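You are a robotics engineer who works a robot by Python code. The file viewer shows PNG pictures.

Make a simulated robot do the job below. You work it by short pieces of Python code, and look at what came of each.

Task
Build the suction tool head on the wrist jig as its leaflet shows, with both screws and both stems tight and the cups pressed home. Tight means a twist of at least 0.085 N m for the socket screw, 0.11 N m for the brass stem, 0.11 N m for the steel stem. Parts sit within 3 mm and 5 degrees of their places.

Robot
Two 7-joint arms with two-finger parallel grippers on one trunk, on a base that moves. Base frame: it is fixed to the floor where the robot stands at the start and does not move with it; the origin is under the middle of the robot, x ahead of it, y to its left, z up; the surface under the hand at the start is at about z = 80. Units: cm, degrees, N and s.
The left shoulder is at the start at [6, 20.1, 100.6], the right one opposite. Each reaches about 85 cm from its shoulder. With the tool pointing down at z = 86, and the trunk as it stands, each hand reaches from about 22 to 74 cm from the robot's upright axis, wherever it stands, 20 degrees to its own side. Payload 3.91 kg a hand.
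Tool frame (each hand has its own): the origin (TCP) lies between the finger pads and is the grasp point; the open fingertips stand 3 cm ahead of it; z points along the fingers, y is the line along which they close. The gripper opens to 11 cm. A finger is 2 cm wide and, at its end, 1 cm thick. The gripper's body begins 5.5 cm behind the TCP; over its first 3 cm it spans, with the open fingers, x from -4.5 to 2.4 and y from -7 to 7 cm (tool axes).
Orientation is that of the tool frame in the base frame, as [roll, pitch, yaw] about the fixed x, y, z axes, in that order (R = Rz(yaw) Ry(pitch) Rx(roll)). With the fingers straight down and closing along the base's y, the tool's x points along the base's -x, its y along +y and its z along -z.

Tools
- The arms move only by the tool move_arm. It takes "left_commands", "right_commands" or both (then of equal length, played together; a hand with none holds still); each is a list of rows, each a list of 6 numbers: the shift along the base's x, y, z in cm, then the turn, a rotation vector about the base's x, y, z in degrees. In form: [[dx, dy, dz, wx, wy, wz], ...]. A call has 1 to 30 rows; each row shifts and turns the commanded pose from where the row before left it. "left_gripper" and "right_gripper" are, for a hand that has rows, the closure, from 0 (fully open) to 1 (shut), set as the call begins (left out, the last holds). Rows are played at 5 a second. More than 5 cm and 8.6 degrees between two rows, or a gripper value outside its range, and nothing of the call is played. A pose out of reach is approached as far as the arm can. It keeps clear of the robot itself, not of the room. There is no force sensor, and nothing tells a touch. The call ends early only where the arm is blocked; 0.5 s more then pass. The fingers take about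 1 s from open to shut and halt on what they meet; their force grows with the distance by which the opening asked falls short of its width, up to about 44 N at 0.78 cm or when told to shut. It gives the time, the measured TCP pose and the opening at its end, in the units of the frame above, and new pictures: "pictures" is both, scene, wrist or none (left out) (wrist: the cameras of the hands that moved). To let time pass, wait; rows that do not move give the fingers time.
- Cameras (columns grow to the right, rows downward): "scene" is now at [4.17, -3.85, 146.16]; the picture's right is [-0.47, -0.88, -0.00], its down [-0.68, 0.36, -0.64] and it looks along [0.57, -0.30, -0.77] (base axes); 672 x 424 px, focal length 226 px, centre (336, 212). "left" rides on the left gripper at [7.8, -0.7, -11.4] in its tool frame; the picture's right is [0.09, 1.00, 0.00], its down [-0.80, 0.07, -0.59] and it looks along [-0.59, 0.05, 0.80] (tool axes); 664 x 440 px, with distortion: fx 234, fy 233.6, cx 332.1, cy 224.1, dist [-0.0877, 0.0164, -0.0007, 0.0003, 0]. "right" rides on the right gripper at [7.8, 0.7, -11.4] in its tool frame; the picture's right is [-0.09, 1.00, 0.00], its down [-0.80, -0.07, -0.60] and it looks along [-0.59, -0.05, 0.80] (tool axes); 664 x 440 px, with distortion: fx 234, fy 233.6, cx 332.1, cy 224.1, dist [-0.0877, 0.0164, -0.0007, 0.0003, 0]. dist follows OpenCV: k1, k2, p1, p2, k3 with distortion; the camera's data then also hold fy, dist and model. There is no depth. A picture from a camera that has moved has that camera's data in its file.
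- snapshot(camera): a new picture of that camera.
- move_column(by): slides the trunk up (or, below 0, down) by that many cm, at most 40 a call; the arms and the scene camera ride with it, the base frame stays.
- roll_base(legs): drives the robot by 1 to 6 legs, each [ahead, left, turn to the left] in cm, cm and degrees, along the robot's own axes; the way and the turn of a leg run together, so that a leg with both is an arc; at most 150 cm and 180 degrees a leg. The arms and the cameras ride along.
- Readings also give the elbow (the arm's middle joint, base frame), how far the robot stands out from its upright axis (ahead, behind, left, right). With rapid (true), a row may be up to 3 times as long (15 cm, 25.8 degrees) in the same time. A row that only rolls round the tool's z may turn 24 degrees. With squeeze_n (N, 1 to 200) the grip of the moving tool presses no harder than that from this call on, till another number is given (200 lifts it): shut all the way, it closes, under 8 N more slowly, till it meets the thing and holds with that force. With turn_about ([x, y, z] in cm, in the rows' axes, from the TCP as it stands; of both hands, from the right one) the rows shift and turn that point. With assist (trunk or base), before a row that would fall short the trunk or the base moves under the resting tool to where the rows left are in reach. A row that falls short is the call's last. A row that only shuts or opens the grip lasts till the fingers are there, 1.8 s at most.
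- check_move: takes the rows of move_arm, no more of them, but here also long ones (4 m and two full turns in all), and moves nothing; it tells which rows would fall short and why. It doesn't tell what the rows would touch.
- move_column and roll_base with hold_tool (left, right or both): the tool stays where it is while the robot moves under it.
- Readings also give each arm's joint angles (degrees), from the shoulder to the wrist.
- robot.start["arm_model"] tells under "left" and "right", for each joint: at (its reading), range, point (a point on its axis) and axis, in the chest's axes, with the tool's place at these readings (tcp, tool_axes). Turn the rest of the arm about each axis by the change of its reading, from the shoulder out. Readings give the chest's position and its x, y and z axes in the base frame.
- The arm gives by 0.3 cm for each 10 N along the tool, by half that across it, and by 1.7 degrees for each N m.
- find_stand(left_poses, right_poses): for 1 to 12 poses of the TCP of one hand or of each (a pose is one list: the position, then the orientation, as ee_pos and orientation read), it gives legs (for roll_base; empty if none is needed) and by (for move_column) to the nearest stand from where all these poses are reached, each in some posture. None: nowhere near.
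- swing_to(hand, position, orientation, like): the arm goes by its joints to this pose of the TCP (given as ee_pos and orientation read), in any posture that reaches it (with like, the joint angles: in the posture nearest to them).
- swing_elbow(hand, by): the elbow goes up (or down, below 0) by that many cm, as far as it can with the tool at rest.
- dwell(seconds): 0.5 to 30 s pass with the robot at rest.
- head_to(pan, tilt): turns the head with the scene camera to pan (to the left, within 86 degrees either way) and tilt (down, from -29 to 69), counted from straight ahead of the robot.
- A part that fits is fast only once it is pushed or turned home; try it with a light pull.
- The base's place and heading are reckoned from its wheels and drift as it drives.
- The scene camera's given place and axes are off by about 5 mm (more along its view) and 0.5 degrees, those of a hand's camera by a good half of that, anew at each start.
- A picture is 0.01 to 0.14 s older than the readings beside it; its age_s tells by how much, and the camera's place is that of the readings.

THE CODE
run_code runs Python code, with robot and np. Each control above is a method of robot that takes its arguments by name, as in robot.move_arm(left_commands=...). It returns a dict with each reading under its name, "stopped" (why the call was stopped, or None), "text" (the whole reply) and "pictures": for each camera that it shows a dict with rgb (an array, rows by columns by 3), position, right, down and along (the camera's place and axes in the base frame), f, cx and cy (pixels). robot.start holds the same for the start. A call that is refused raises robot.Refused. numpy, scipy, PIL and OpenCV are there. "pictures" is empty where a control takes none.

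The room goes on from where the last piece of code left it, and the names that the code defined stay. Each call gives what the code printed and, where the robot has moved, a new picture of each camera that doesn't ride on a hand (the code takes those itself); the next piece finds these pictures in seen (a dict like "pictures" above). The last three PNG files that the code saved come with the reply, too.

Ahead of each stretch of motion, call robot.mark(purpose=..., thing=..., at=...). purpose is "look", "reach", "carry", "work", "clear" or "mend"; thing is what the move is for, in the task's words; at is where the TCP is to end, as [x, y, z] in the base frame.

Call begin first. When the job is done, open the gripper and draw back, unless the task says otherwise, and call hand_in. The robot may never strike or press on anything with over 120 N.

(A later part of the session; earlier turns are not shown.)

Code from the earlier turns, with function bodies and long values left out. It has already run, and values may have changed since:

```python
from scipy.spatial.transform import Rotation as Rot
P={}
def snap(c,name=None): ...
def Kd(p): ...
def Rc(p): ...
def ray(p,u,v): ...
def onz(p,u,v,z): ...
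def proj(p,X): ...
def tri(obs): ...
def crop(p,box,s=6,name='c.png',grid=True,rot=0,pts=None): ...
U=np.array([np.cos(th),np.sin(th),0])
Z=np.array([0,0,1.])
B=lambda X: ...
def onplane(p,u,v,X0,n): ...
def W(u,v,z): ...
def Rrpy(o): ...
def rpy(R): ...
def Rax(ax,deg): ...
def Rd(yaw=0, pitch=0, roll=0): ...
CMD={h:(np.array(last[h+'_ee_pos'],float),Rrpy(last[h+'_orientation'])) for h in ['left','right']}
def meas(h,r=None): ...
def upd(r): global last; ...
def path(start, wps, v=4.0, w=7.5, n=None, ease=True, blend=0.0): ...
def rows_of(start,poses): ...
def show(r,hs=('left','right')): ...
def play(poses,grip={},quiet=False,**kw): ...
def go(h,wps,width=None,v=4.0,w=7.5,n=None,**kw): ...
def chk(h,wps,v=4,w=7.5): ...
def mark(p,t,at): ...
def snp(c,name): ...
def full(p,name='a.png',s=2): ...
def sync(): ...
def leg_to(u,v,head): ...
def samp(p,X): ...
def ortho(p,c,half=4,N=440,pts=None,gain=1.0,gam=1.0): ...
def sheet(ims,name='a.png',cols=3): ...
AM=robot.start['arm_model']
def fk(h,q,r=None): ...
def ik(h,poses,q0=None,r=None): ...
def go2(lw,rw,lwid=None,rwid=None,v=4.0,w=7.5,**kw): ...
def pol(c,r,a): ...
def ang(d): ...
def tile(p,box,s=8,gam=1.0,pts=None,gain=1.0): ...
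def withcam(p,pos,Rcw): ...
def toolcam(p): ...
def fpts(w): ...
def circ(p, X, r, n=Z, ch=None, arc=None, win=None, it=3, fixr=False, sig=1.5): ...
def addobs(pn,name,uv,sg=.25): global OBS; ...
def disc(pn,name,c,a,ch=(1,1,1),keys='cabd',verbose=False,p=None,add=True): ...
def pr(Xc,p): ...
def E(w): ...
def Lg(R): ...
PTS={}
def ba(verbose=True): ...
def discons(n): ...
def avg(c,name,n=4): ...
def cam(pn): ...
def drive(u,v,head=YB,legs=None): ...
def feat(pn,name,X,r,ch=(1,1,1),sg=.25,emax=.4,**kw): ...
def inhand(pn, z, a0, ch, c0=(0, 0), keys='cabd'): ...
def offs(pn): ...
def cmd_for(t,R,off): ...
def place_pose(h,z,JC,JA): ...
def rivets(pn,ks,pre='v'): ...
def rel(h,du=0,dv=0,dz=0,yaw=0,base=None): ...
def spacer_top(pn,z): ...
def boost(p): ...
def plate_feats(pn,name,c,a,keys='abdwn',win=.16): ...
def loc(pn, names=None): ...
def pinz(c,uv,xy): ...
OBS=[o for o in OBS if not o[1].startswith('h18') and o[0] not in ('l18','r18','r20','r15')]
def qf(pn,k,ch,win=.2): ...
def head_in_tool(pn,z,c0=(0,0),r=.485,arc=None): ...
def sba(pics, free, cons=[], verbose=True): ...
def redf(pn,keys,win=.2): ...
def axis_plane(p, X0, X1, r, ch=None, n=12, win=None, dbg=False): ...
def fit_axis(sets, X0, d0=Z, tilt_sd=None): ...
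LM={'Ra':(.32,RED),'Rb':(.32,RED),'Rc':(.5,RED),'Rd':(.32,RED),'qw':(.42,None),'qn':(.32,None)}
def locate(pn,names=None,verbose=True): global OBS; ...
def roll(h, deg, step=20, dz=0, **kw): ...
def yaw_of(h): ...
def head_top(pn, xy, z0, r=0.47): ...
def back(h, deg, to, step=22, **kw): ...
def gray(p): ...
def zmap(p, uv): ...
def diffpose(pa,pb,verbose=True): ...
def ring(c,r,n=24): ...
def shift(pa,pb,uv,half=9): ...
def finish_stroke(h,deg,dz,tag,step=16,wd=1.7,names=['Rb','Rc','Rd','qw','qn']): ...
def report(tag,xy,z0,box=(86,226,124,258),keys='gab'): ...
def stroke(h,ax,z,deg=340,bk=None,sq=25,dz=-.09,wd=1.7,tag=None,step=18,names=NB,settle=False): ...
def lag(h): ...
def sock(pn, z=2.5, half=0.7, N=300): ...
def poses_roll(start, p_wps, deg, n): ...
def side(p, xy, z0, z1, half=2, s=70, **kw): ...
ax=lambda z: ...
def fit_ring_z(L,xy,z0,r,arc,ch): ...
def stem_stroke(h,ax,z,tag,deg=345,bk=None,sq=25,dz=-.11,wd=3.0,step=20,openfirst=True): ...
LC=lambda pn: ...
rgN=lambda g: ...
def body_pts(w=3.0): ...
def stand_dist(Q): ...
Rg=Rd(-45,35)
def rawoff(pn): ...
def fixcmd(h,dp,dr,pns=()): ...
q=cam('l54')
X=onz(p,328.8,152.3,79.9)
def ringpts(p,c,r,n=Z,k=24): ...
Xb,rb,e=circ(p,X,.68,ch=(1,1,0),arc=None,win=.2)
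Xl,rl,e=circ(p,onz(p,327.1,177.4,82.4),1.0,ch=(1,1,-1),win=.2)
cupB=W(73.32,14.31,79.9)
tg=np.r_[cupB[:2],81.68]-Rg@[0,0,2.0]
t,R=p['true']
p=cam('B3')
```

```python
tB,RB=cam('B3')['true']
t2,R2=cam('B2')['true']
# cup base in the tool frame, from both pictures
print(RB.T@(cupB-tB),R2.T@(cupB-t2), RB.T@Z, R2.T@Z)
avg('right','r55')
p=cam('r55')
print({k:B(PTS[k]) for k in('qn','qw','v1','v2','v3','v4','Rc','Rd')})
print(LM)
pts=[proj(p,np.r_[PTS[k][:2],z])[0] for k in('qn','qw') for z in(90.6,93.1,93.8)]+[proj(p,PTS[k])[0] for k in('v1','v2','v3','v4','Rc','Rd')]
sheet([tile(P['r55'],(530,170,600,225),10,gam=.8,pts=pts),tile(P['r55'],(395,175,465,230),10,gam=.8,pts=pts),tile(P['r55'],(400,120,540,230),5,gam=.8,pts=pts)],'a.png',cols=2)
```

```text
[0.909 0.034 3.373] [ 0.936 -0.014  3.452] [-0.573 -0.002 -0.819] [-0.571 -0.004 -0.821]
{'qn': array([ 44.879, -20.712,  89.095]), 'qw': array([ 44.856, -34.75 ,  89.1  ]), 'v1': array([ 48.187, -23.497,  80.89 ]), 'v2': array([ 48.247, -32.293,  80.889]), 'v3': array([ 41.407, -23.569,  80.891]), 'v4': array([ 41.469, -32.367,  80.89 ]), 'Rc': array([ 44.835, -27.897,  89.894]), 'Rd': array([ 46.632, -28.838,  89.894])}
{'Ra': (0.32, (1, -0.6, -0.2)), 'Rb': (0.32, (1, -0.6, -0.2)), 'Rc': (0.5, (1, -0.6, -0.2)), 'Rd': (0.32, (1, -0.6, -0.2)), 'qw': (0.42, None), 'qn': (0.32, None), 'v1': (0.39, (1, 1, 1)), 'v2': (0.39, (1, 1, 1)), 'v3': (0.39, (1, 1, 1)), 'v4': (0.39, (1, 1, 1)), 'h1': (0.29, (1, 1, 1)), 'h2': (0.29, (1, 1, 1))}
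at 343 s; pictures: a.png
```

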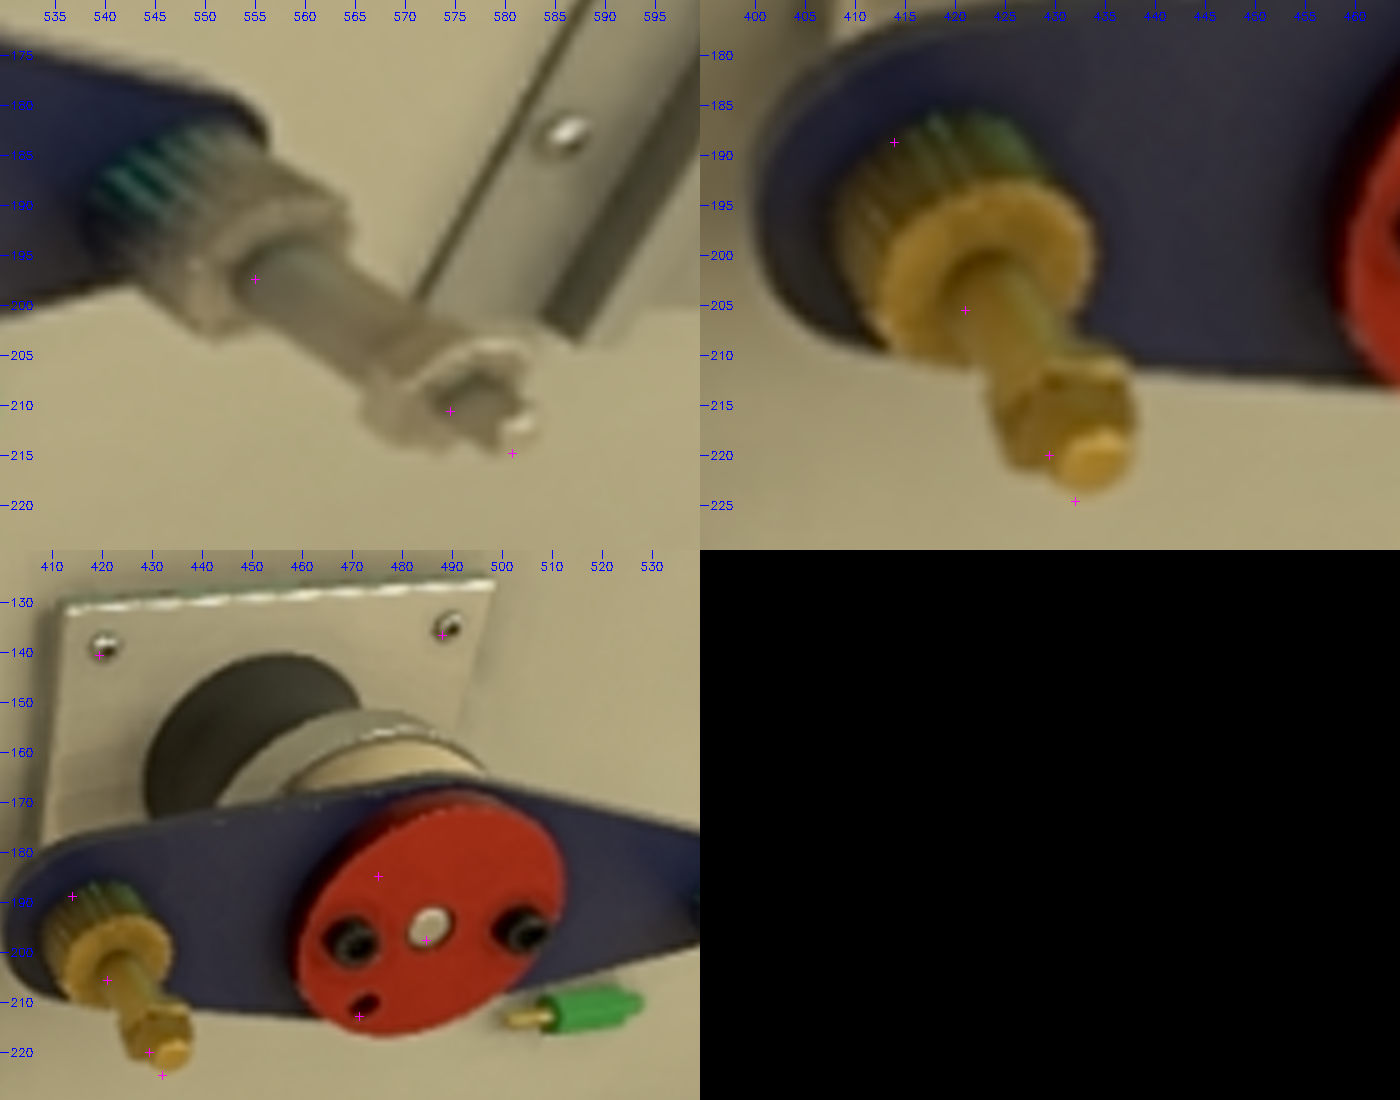

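```python
p=cam('r55')
bs=onz(p,581.3,212.1,93.8);bb=onz(p,433.6,220.9,93.8);print(B(bs),B(bb))
cB=np.array([.91,0.01,3.39]);aB=np.array([-.573,0,-.819])
Rp=Rd(-68,35)
hov=np.r_[bs[:2],95.0]-Rp@cB
print(B(hov))
wps=[(CMD['left'][0]+W(-1.2,1.2,2.6),Rg),(W(66,19.5,91),Rg),(W(54,15,98),Rd(-50,35)),(W(46,-8,100.5),Rd(-64,35)),(hov+W(0,1.5,1.0),Rp),(hov,Rp)]
q=None
for t,R in path(CMD['left'],wps):
    Q=t+body_pts(2)@R.T
    q=ik('left',[(t,R)],q)
    print(B(t),'stand %.1f'%stand_dist(Q).min(),'minz %.1f'%Q[:,2].min(),np.round(q))
chk('left',wps)
print(AM['left']['range'])
```

```text
[ 44.568 -20.83   93.8  ] [ 44.454 -34.685  93.8  ]
[ 44.11  -19.722  98.299]
[71.754 15.876 84.953] stand 3.7 minz 81.9 [ 11.  57.   1.  59.  14.  43. -69.]
[69.485 17.413 87.664] stand 4.6 minz 84.6 [ 13.  51.   1.  65.  14.  43. -70.]
[66.897 18.963 90.142] stand 6.1 minz 87.1 [ 14.  44.   1.  71.  15.  44. -71.]
[63.903 18.714 92.223] stand 7.6 minz 89.2 [ 14.  38.   2.  78.  15.  43. -72.]
[60.695 17.511 94.094] stand 9.0 minz 91.1 [ 14.  32.   2.  85.  15.  42. -72.]
[57.487 16.308 95.966] stand 9.7 minz 92.9 [ 13.  26.   3.  92.  15.  42. -72.]
[54.279 15.105 97.837] stand 9.4 minz 94.8 [ 12.  20.   3.  98.  14.  42. -72.]
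[52.835 11.651 98.364] stand 6.8 minz 95.3 [  8.  18.   4. 101.  13.  41. -69.]
[51.559  7.983 98.763] stand 5.6 minz 95.7 [  4.  18.   5. 104.  11.  39. -65.]
[50.284  4.315 99.161] stand 6.6 minz 96.1 [ -0.  17.   6. 107.  10.  37. -60.]
[49.008  0.647 99.56 ] stand 7.8 minz 96.5 [ -5.  18.   7. 108.   8.  36. -56.]
[47.732 -3.02  99.959] stand 9.0 minz 96.9 [-11.  18.   7. 109.   6.  34. -51.]
[ 46.456  -6.688 100.357] stand 10.2 minz 97.3 [-16.  20.   8. 109.   4.  33. -46.]
[ 45.547 -10.45  100.212] stand 11.0 minz 97.2 [-21.  23.   8. 108.   2.  32. -41.]
[ 44.842 -14.263  99.764] stand 11.6 minz 96.7 [-27.  26.   7. 106.   0.  30. -37.]
[ 44.137 -18.077  99.316] stand 12.2 minz 96.3 [-32.  30.   6. 103.  -1.  29. -33.]
[ 44.11  -19.722  98.299] stand 12.2 minz 95.3 [-34.  33.   5. 103.  -1.  27. -31.]
every row is in reach
[[-129.0, 129.0], [-84.0, 118.0], [-147.0, 147.0], [2.0, 152.0], [-164.0, 164.0], [-115.0, 115.0], [-172.0, 172.0]]
at 343 s; pictures: scene
```

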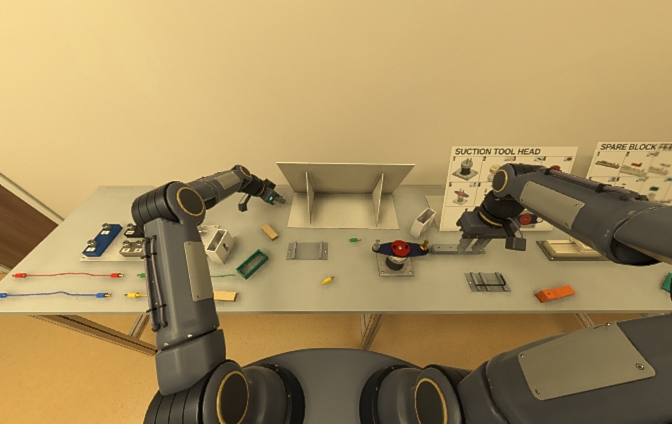

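```python
wps[2]=(W(53,15.5,98),Rd(-50,35));wps[3]=(W(45.5,-8,100.5),Rd(-64,35))
mark('carry','blue cup',hov-Z*1.9)
go('left',wps)
avg('left','B4');avg('right','B4o')
full(P['B4'],'a.png')
sheet([tile(P['B4'],(285,115,375,230),7,gam=.7),tile(P['B4o'],(540,170,655,285),7,gam=.7)],'b.png')
```

```text
left uvz [ 44.3  -19.72  98.34] err [0.19  0.002 0.041] rot [-0.03  0.34 -0.03] w 1.84 j [-31.9, 32.7, 7.3, 102.2, -3.0, 27.7, -30.1]
at 347 s; pictures: scene, a.png, b.png
```

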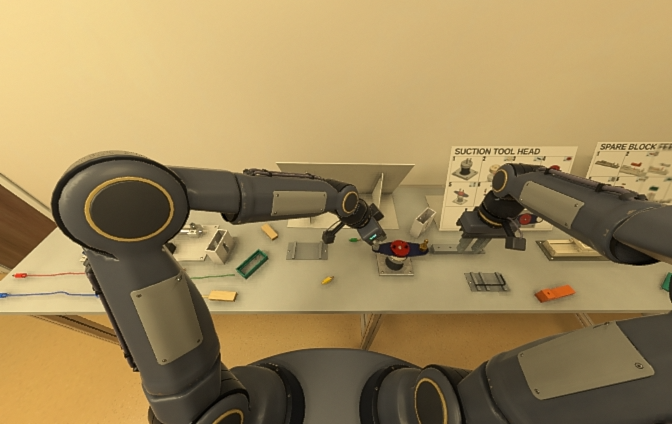

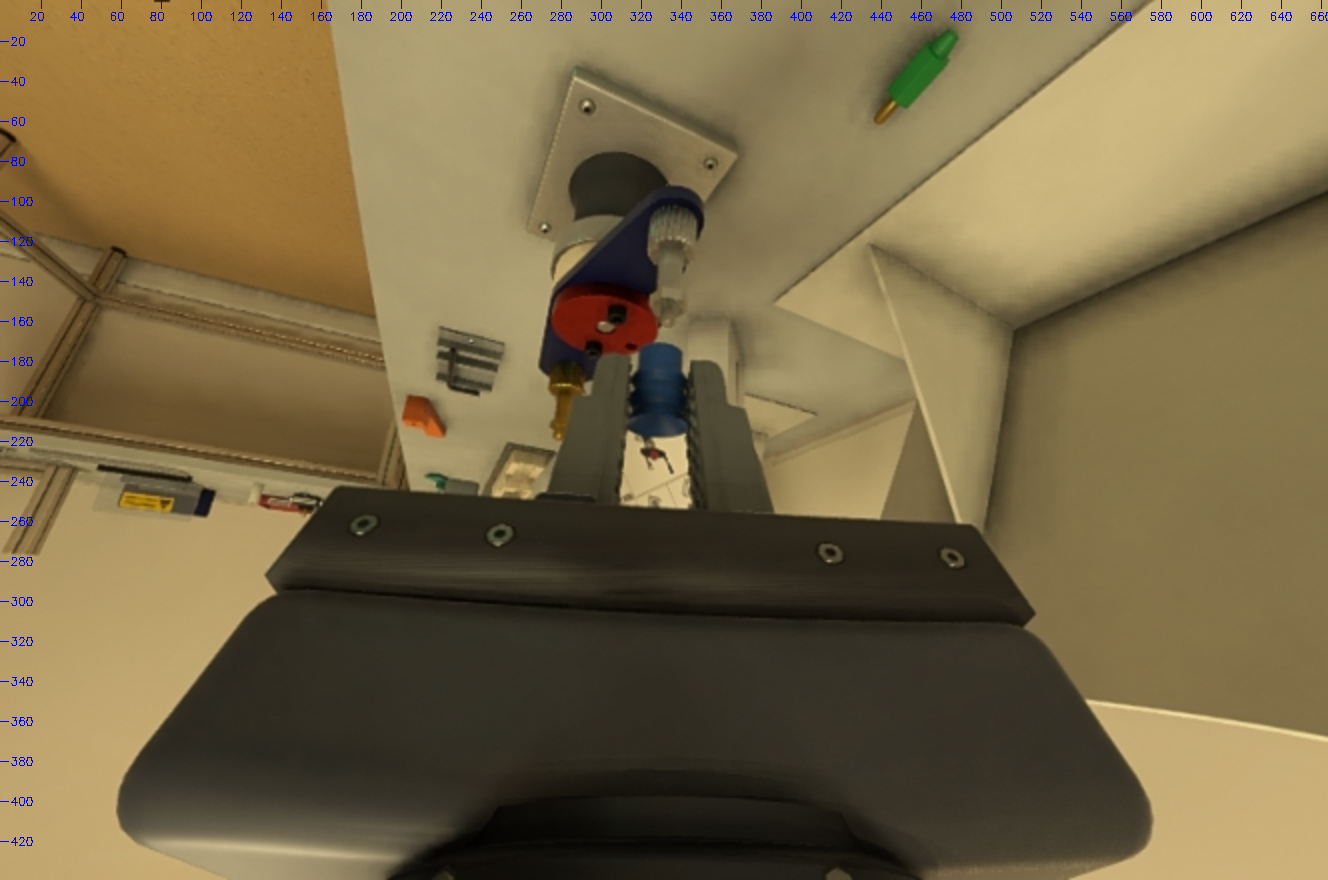

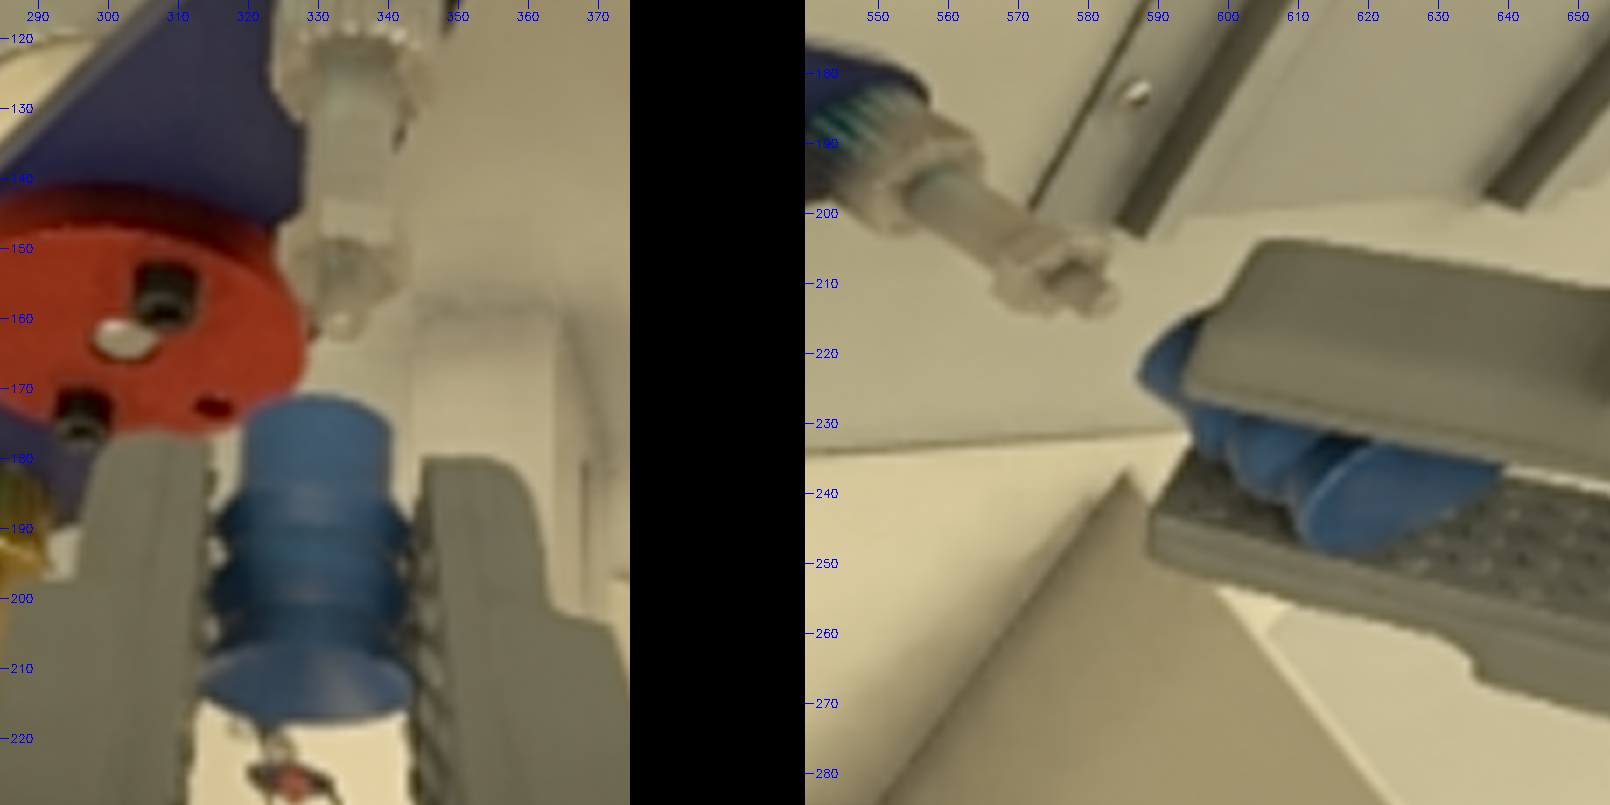

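```python
PTS0={k:v.copy() for k,v in PTS.items()}
def shiftPTS(d):
    for k in PTS: PTS[k]=PTS0[k]+d
shiftPTS(W(-.33,0,0))
for pn,ks in(('B4','134'),('B4o','34')):
    rivets(pn,ks)
    feat(pn,'Rc',PTS['Rc'],.5,ch=(1,-.6,-.2),fixr=True,win=.3)
    feat(pn,'Rd',PTS['Rd'],.32,ch=(1,-.6,-.2),fixr=True,win=.25)
print({k:B(PTS[k]) for k in('qn','qw','v1','v2','v3','v4','Rc','Rd')})
```

```text
  B4 v1 [ 48.038 -23.509  80.89 ] r 0.39 e 0.33 
  B4 v3 [ 41.252 -23.567  80.891] r 0.39 e 0.33 
  B4 v4 [ 41.29  -32.359  80.89 ] r 0.39 e 0.37 
  B4 Rc [ 44.649 -27.948  89.894] r 0.50 e 0.47 SKIP
  B4 Rd [ 46.442 -28.759  89.894] r 0.32 e 0.56 SKIP
  B4o v3 [ 41.198 -23.45   80.891] r 0.39 e 0.24 
  B4o v4 [ 41.284 -32.234  80.89 ] r 0.39 e 0.23 
  B4o Rc [ 44.65  -27.798  89.894] r 0.50 e 0.46 SKIP
  B4o Rd [ 46.428 -28.746  89.894] r 0.32 e 0.43 SKIP
{'qn': array([ 44.549, -20.712,  89.095]), 'qw': array([ 44.526, -34.75 ,  89.1  ]), 'v1': array([ 47.857, -23.497,  80.89 ]), 'v2': array([ 47.917, -32.293,  80.889]), 'v3': array([ 41.077, -23.569,  80.891]), 'v4': array([ 41.139, -32.367,  80.89 ]), 'Rc': array([ 44.505, -27.897,  89.894]), 'Rd': array([ 46.302, -28.838,  89.894])}
at 347 s; pictures: none, as the robot has not moved
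```

```python
shiftPTS(W(-.19,.05,0))
for pn in('B4','B4o'):
    feat(pn,'Rc',PTS['Rc'],.5,ch=(1,-.6,-.2),fixr=True,win=.16,emax=.6)
    feat(pn,'Rd',PTS['Rd'],.32,ch=(1,-.6,-.2),fixr=True,win=.14,emax=.6)
    p=loc(pn);print(pn,B(p['true'][0]),B(offs(pn)[0]),B(Lg(offs(pn)[1])),[(o[1],np.round(proj(p,PTS[o[1]])[0]-o[2:4],2)) for o in OBS if o[0]==pn])
pl,pr_=cam('B4'),cam('B4o');t,R=pl['true']
cb=t+R@cB;ax=R@aB;print('cup base',B(cb),B(ax))
def cuppts(p,cb,ax,prof=((0,.7),(2.6,1.0)),k=20): return np.concatenate([ringpts(p,cb+ax*h,r,ax,k) for h,r in prof])
def stempts(p,xy,r=.25,zt=93.8): return np.r_[ringpts(p,np.r_[xy[:2],zt],r,k=8),proj(p,[np.r_[xy[:2],z] for z in(90.6,93.1,zt)])]
q=PTS['qn']
sheet([tile(P['B4'],(310,140,355,225),11,gam=.8,pts=np.r_[cuppts(pl,cb,ax),stempts(pl,q)]),tile(P['B4o'],(560,190,645,255),13,gam=.8,pts=np.r_[cuppts(pr_,cb,ax),stempts(pr_,q)])],'a.png')
sheet([tile(P['B4'],(320,140,348,175),24,gam=1.6,gain=1.25),tile(P['B4o'],(564,198,600,233),24,gam=1.6,gain=1.25)],'b.png')
```

```text
B4 Rc [ 44.654 -27.955  89.894] r 0.50 e 0.41 
  B4 Rd [ 46.401 -28.794  89.894] r 0.32 e 0.53 
B4 [ 44.181 -19.627  98.26 ] [ 0.071  0.095 -0.039] [-0.05  0.28  0.04] [('v1', array([-0.16, -0.1 ])), ('v3', array([-0.2, -0.1])), ('v4', array([-0.02,  0.01])), ('Rc', array([ 0.08, -0.26])), ('Rd', array([0.15, 0.36]))]
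  B4o Rc [ 44.66  -27.801  89.894] r 0.50 e 0.42 
  B4o Rd [ 46.425 -28.739  89.894] r 0.32 e 0.44 
B4o [ 39.961 -43.299  98.77 ] [ 0.05  -0.095 -0.03 ] [-0.017 -0.038  0.058] [('v3', array([-0.1 ,  0.12])), ('v4', array([-0.21, -0.09])), ('Rc', array([ 0.11, -0.13])), ('Rd', array([-0.01,  0.12]))]
cup base [ 44.624 -20.738  94.96 ] [0.005 0.001 1.   ]
at 347 s; pictures: b.png
```

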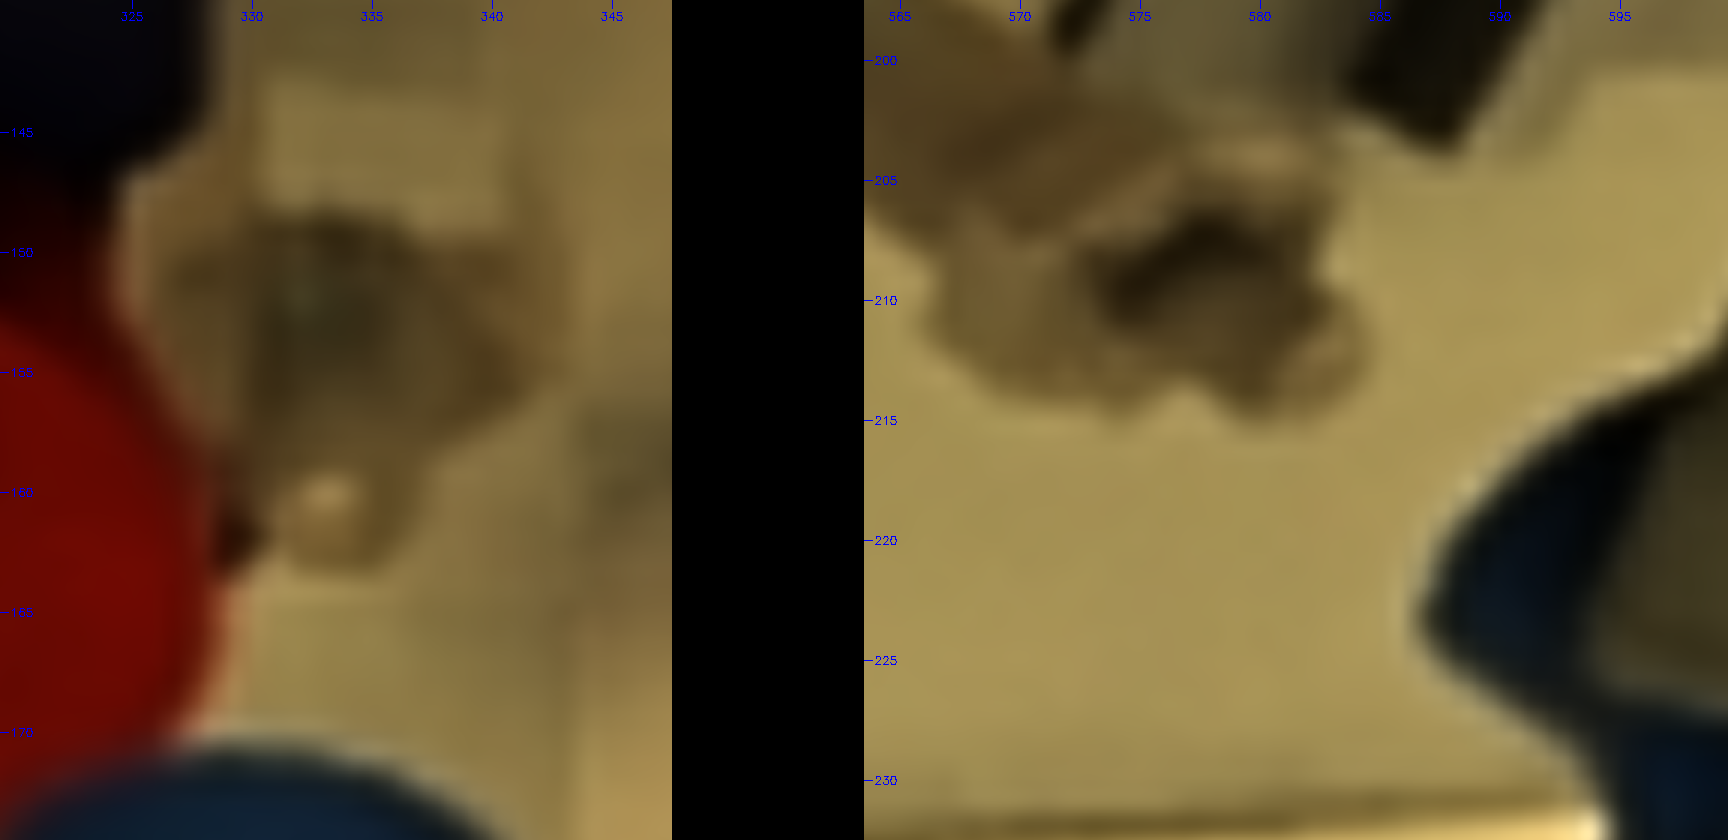

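```python
X,res=tri([(pl,333.4,160.6),(pr_,581.7,212.2)]);print(B(X),res,B(q))
sheet([tile(P['B4'],(310,140,355,225),11,gam=.8,pts=np.r_[cuppts(pl,cb,ax),stempts(pl,X,zt=X[2])]),tile(P['B4o'],(565,195,640,255),13,gam=.8,pts=np.r_[cuppts(pr_,cb,ax),stempts(pr_,X,zt=X[2])])],'a.png')
```

```text
[ 44.752 -20.643  93.669] [array([-0.1, -0.1]), array([-0. ,  0.1])] [ 44.689 -20.662  89.095]
at 347 s; pictures: a.png
```

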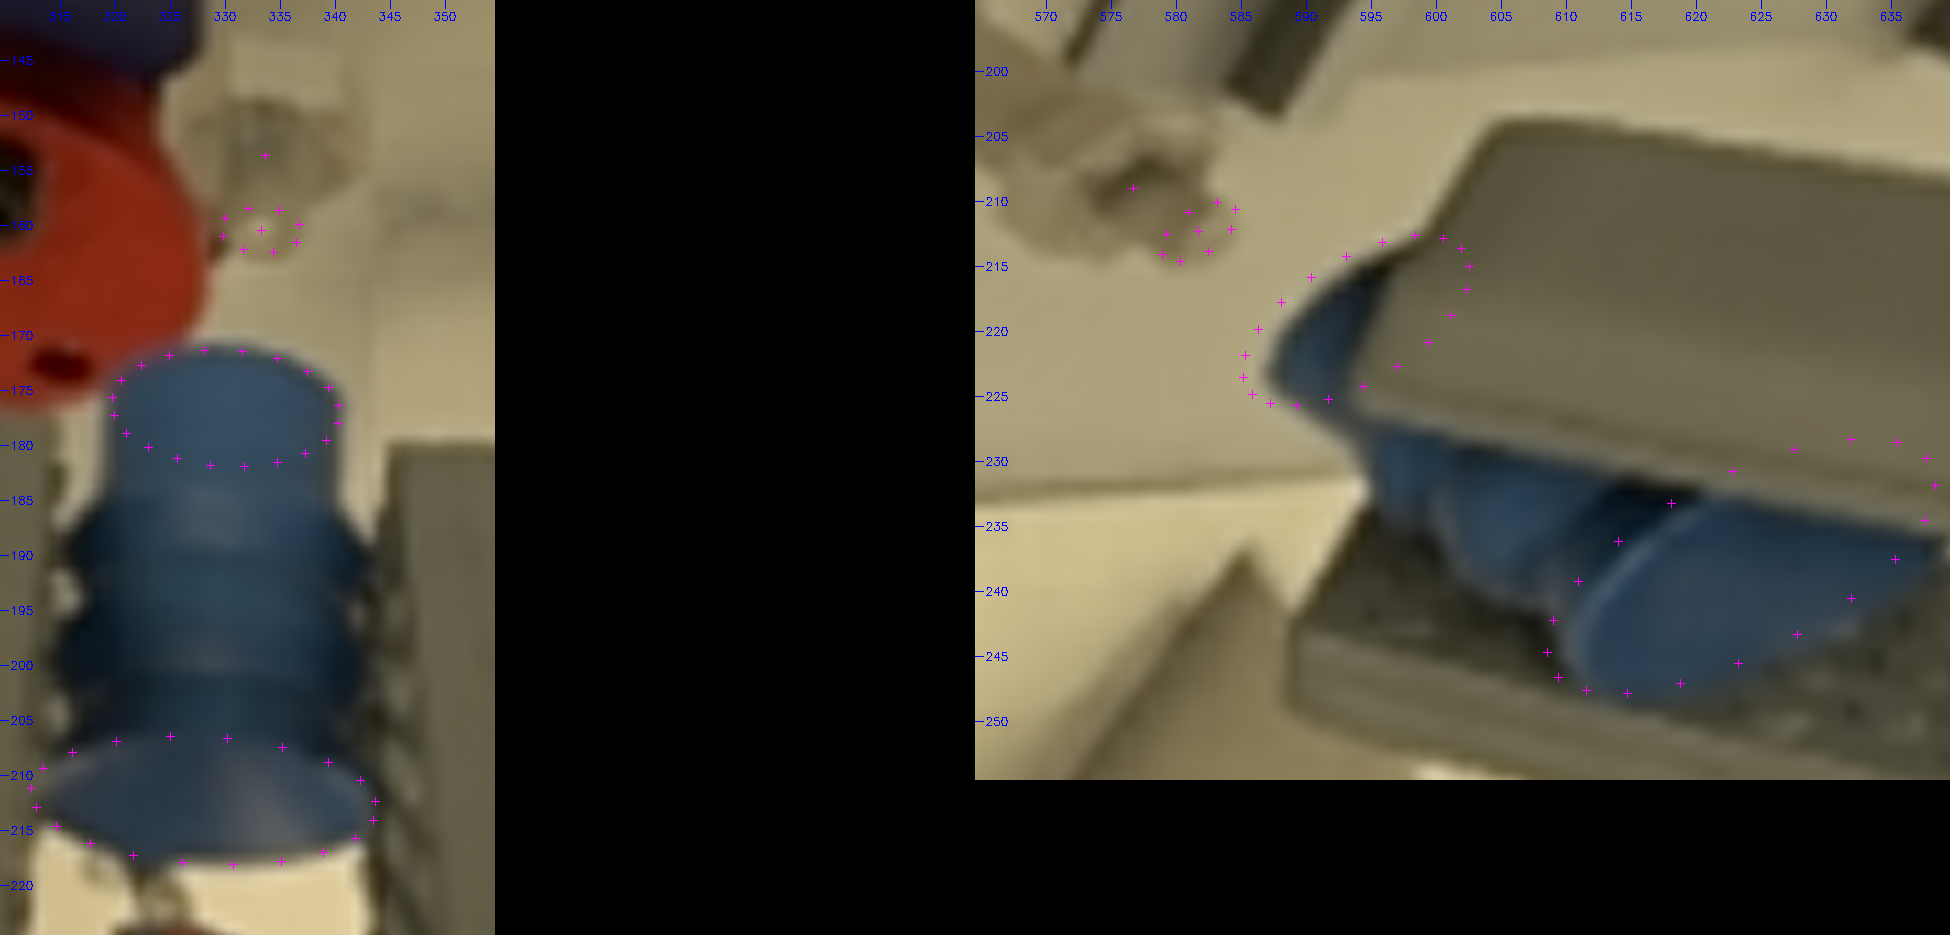

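```python
def cupfit(dl0,dr0,dl1,dr1,cb,ax,H=2.6):
    a,ra=tri([(pl,*(proj(pl,cb)[0]+dl0)),(pr_,*(proj(pr_,cb)[0]+dr0))])
    b,rb=tri([(pl,*(proj(pl,cb+ax*H)[0]+dl1)),(pr_,*(proj(pr_,cb+ax*H)[0]+dr1))])
    print('base',B(a),ra,'lip',B(b),rb,'axis',B((b-a)/np.linalg.norm(b-a)),np.linalg.norm(b-a));return a,b
a,b=cupfit([-.25,-.15],[1.6,.3],[0,0],[1.7,.9],cb,ax)
ax2=(b-a)/np.linalg.norm(b-a)
sheet([tile(P['B4'],(310,140,355,225),11,gam=.8,pts=np.r_[cuppts(pl,a,ax2),stempts(pl,X,zt=X[2])]),tile(P['B4o'],(565,195,640,255),13,gam=.8,pts=np.r_[cuppts(pr_,a,ax2),stempts(pr_,X,zt=X[2])])],'a.png')
print('barb-cup',B(X-a))
```

```text
base [ 44.592 -20.663  95.017] [array([0.2, 0.3]), array([-0. , -0.3])] lip [ 44.635 -20.668  97.616] [array([0.4, 0.5]), array([-0.1, -0.5])] axis [ 0.017 -0.002  1.   ] 2.5989349154699486
barb-cup [ 0.161  0.02  -1.348]
at 347 s; pictures: a.png
```

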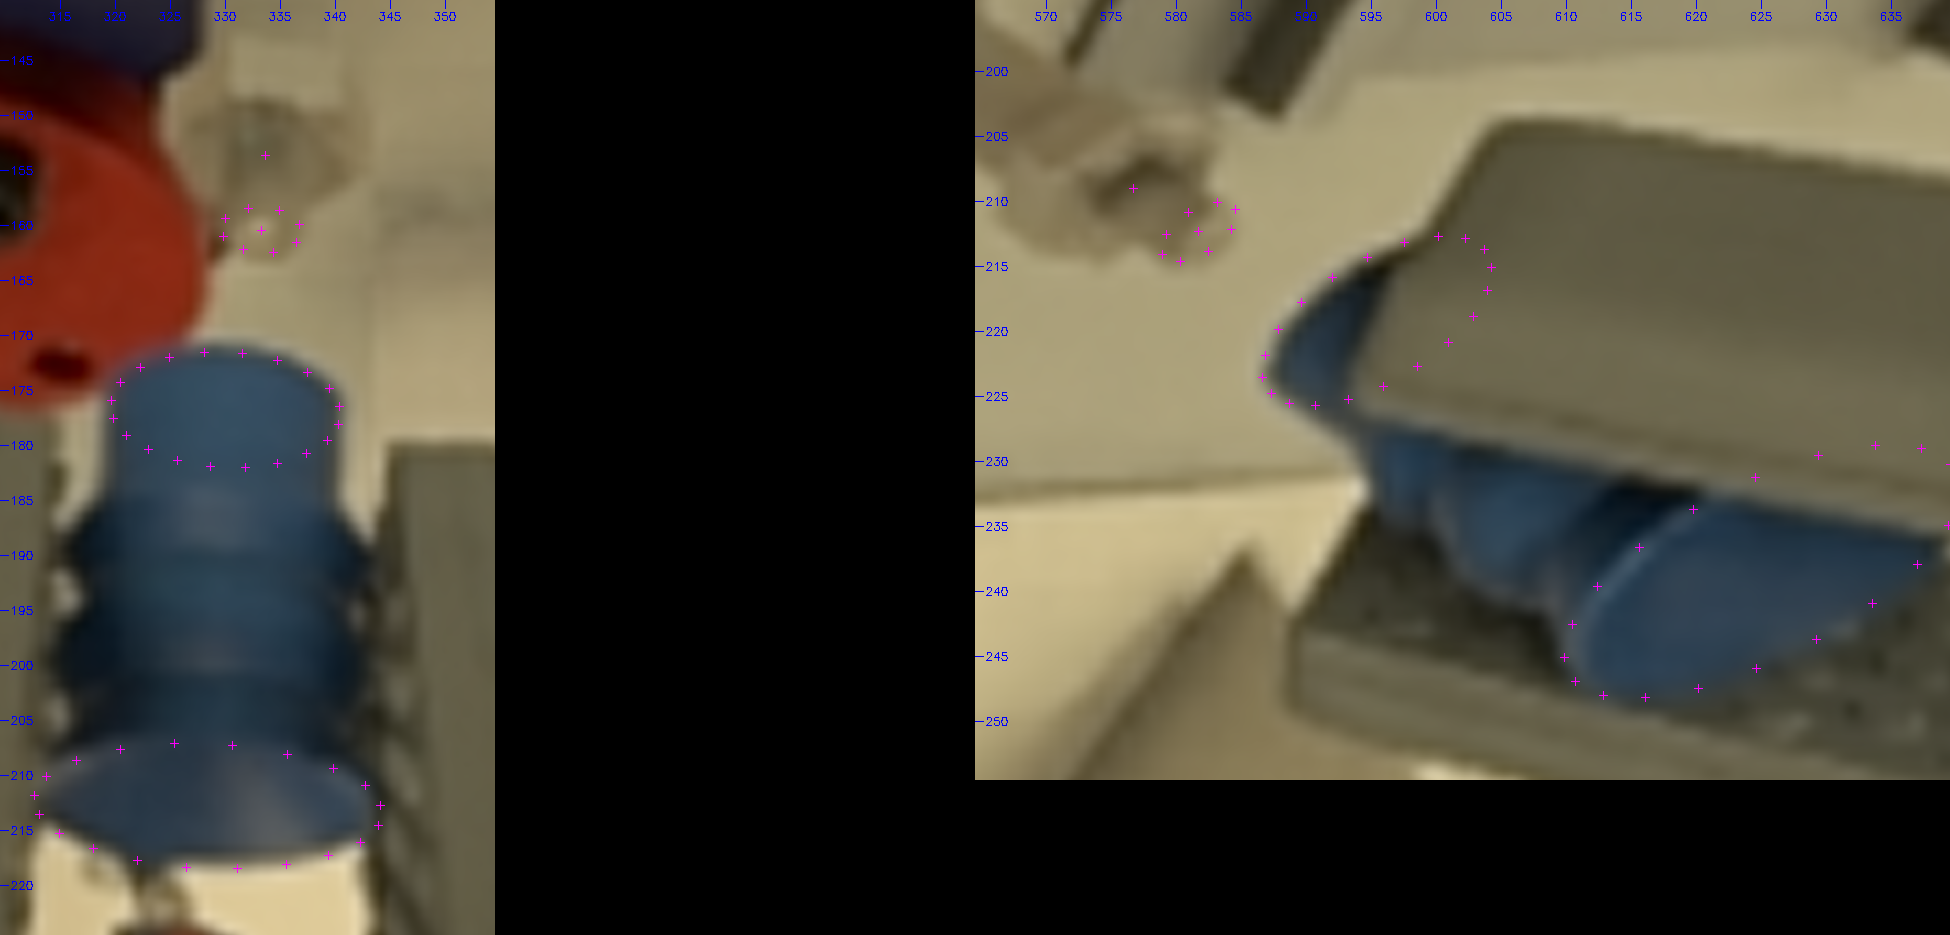

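```python
cB2=R.T@(a-t);aB2=R.T@ax2;barbS=X.copy()
go('left',[rel('left',.16,.02,-1.12)],n=3)
avg('left','B5');avg('right','B5o')
for pn,ks in(('B5','134'),):
    rivets(pn,ks)
    feat(pn,'Rc',PTS['Rc'],.5,ch=(1,-.6,-.2),fixr=True,win=.16,emax=.6)
    feat(pn,'Rd',PTS['Rd'],.32,ch=(1,-.6,-.2),fixr=True,win=.14,emax=.6)
    p=loc(pn)
t5,R5=p['true'];a5=t5+R5@cB2;print('cup',B(a5),'barb-cup',B(barbS-a5))
print('right shift',shift('B4o','B5o',(485,195),25))
sheet([tile(P['B5'],(310,140,355,225),11,gam=.8,pts=np.r_[cuppts(p,a5,R5@aB2),stempts(p,X,zt=X[2])]),tile(P['B5o'],(560,190,635,250),13,gam=.8,pts=np.r_[cuppts(pr_,a5,R5@aB2),stempts(pr_,X,zt=X[2])])],'a.png')
```

```text
left uvz [ 44.522 -19.628  97.19 ] err [0.252 0.075 0.011] rot [-0.03  0.34 -0.13] w 1.84 j [-31.2, 33.8, 7.4, 102.9, -3.1, 25.9, -30.8]
  B5 v1 [ 48.073 -23.504  80.89 ] r 0.39 e 0.28 
  B5 v3 [ 41.323 -23.564  80.891] r 0.39 e 0.31 
  B5 v4 [ 41.349 -32.332  80.89 ] r 0.39 e 0.41 
  B5 Rc [ 44.712 -27.892  89.894] r 0.50 e 0.43 
  B5 Rd [ 46.442 -28.684  89.894] r 0.32 e 0.46 
cup [ 44.719 -20.612  93.935] barb-cup [ 0.033 -0.032 -0.266]
right shift [ 0.024 -0.032  0.999]
at 348 s; pictures: scene, a.png
```

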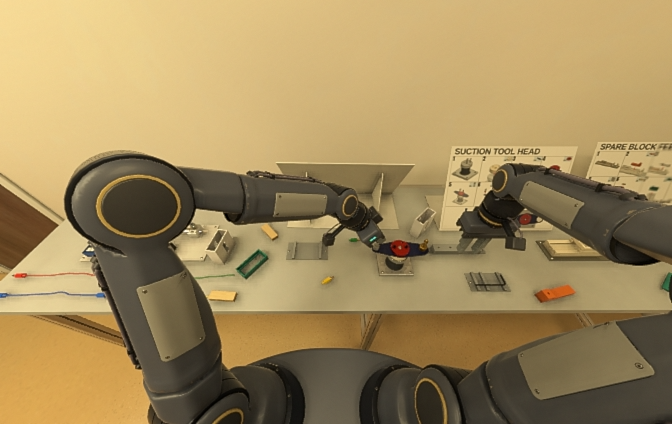

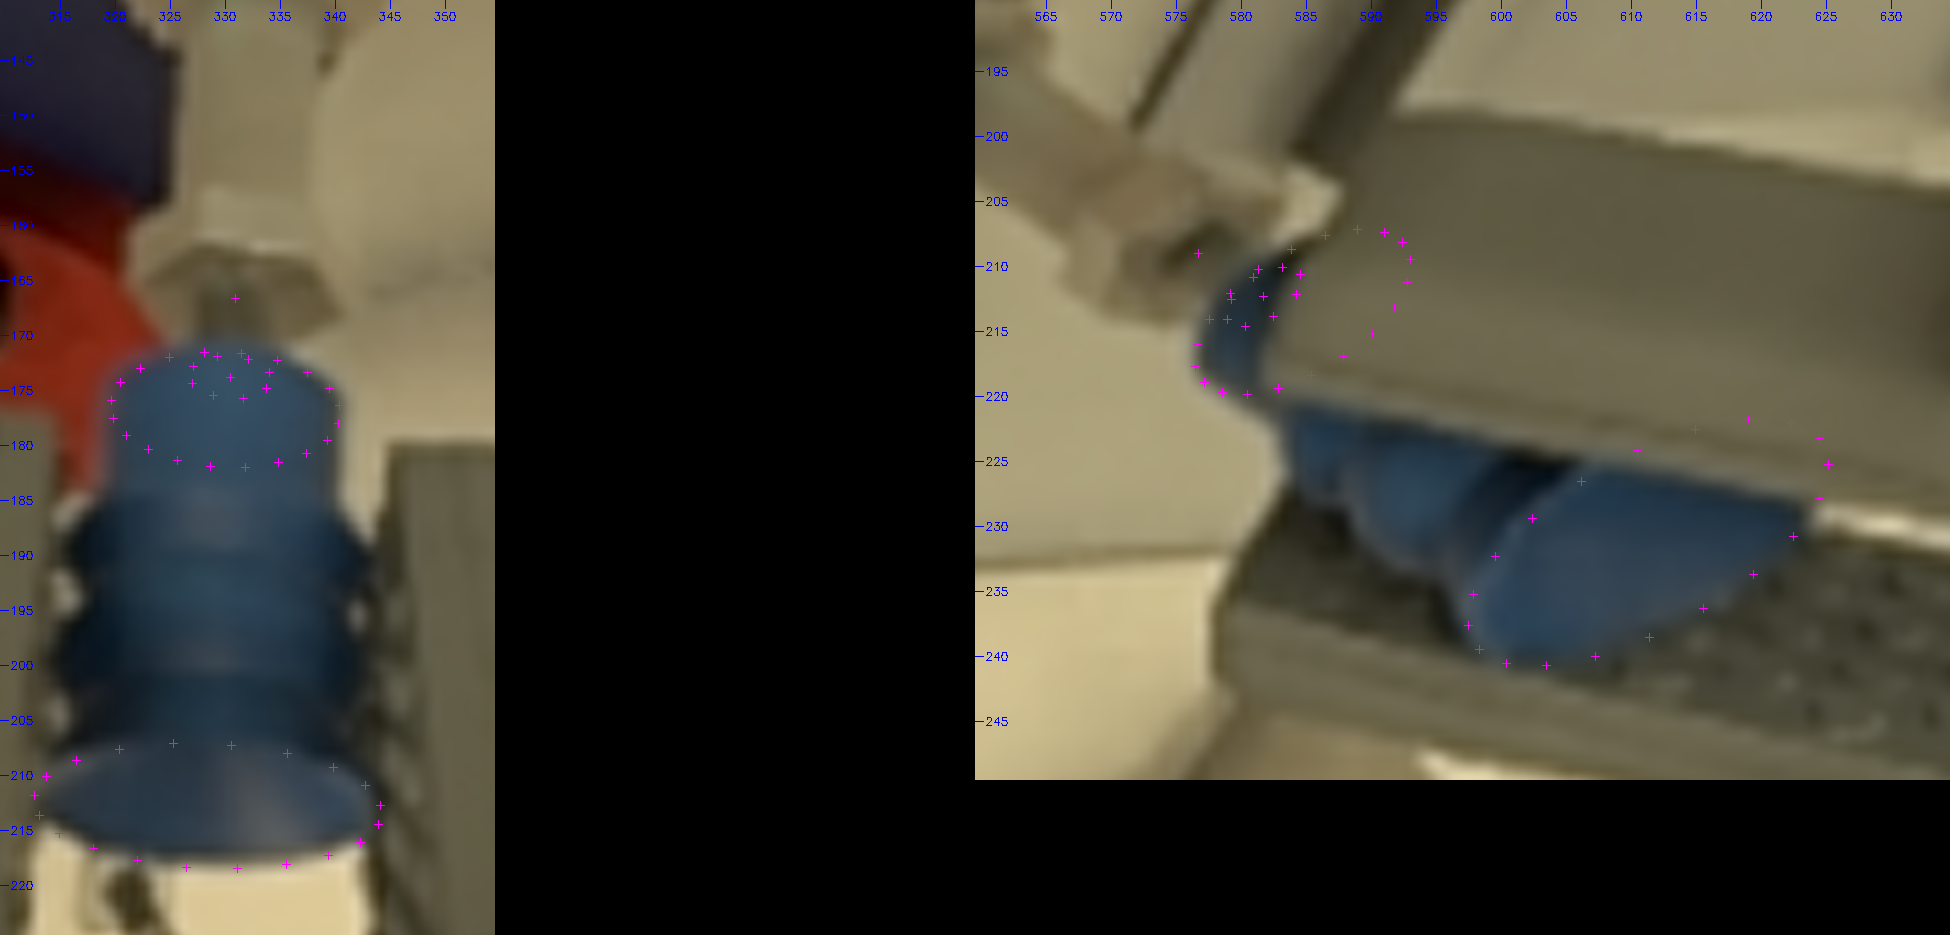

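```python
mark('work','blue cup',CMD['left'][0]-Z*1.2)
c0=CMD['left']
go('left',[rel('left',.025,-.025,-.2),rel('left',.025,-.025,-.8)],n=5)
def lookL(n,ks='134'):
    avg('left',n);avg('right',n+'o')
    import io,contextlib
    with contextlib.redirect_stdout(io.StringIO()):
        rivets(n,ks)
        feat(n,'Rc',PTS['Rc'],.5,ch=(1,-.6,-.2),fixr=True,win=.16,emax=.6)
        feat(n,'Rd',PTS['Rd'],.32,ch=(1,-.6,-.2),fixr=True,win=.14,emax=.6)
    p=loc(n);t,R=p['true'];a=t+R@cB2
    print('cup',B(a),'off',B(offs(n)[0]),B(Lg(offs(n)[1])),'in hand',shift('B5',n,(329,198),11),'right',shift('B4o',n+'o',(485,195),25))
    sheet([tile(P[n],(310,140,355,225),11,gam=.8,pts=np.r_[cuppts(p,a,R@aB2),stempts(p,X,zt=X[2])]),tile(P[n+'o'],(550,185,625,245),13,gam=.8,pts=np.r_[cuppts(pr_,a,R@aB2),stempts(pr_,X,zt=X[2])])],'a.png')
print(B(offs('B5')[0]),B(Lg(offs('B5')[1])))
lookL('B6')
```

```text
left uvz [ 44.596 -19.651  96.35 ] err [ 0.301  0.077 -0.029] rot [-0.09  0.23  0.13] w 1.84 j [-30.9, 34.6, 7.4, 103.4, -3.2, 24.5, -31.0]
[0.04  0.124 0.   ] [ 0.012  0.281 -0.052]
cup [ 44.716 -20.707  93.051] off [ 0.005  0.053 -0.085] [0.011 0.181 0.008] in hand [ 0.015 -0.021  0.996] right [-0.015  0.004  0.999]
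at 350 s; pictures: scene, a.png
```

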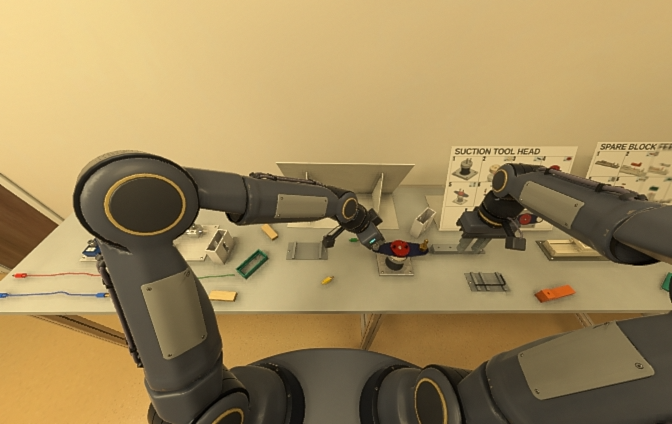

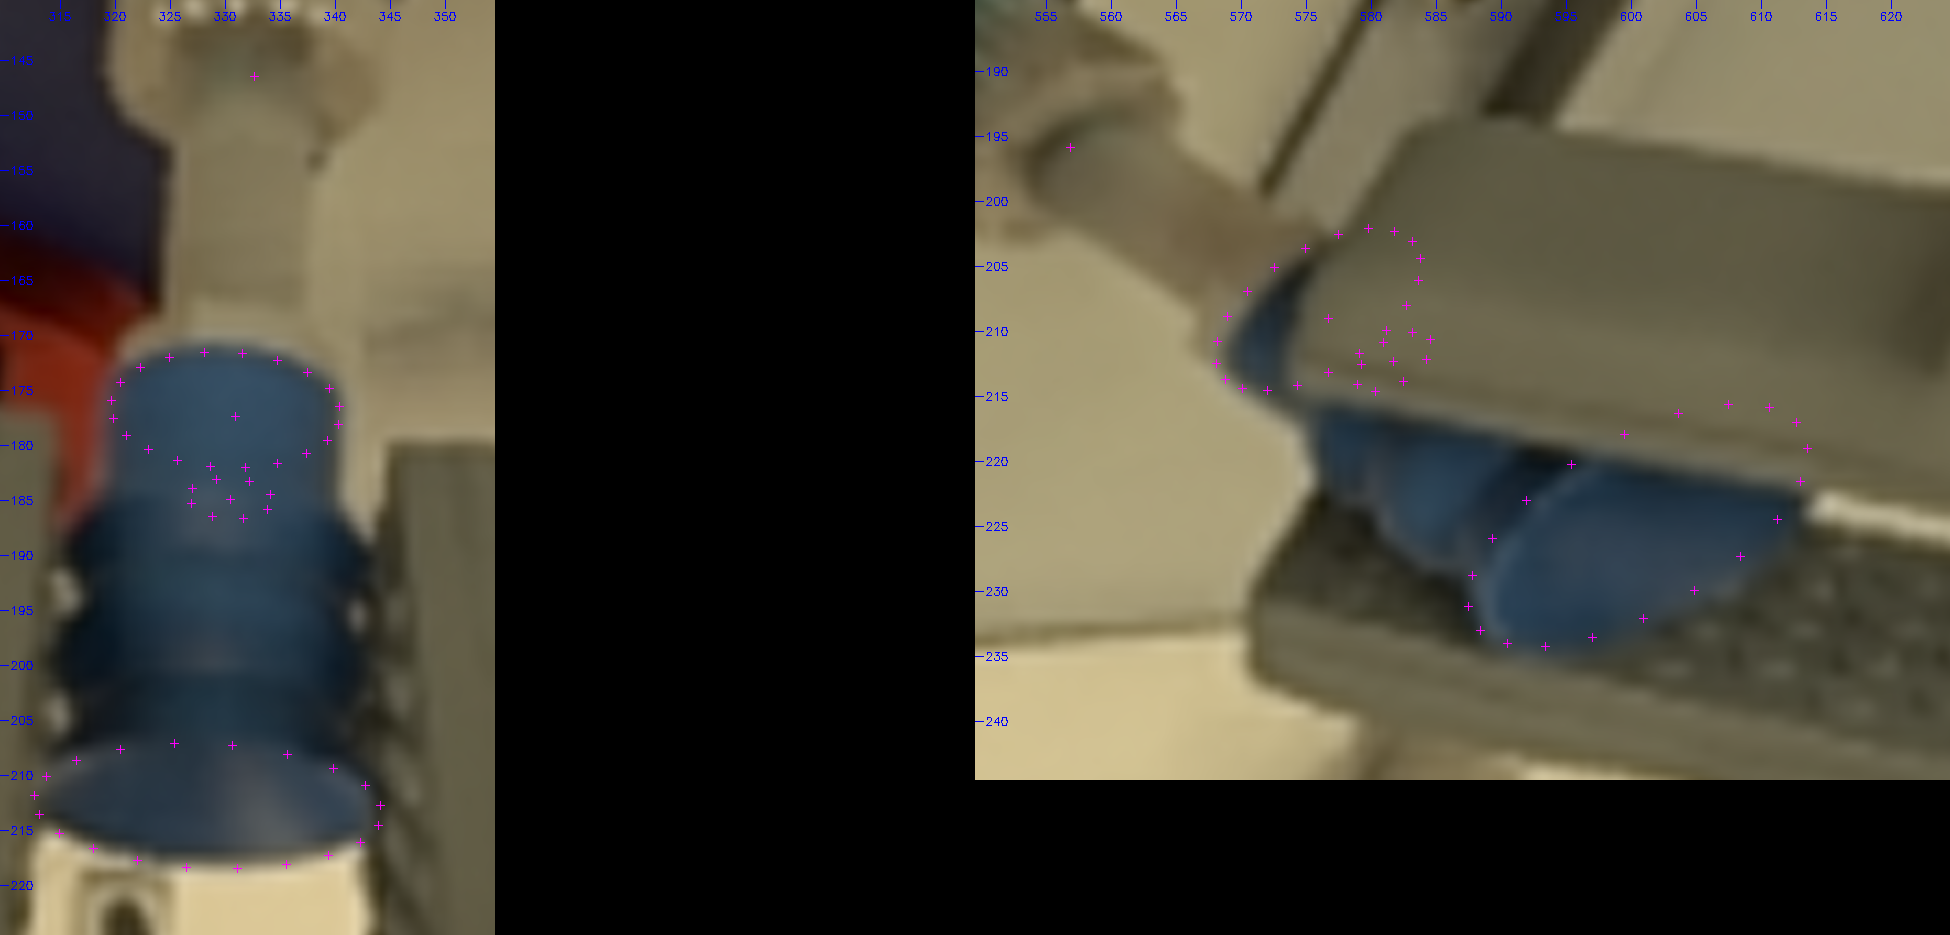

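```python
go('left',[rel('left',0,0,-.45)],n=4)
lookL('B7')
print('cup in right view',shift('B6o','B7o',(593,226),9))
print('px per cm down',proj(pr_,barbS+Z*1)-proj(pr_,barbS+Z*2))
```

```text
left uvz [ 44.6  -19.66  96.36] err [0.305 0.067 0.431] rot [-0.34 -0.23  0.16] w 1.84 j [-30.8, 34.6, 7.5, 103.7, -3.3, 23.8, -31.1]
cup [ 44.79  -20.721  93.03 ] off [0.065 0.055 0.337] [-0.294 -0.048  0.125] in hand [ 0.034 -0.01   0.995] right [-0.107  0.083  0.998]
cup in right view [-0.404  0.394  0.982]
px per cm down [[-10.15   -6.686]]
at 351 s; pictures: scene, a.png
```

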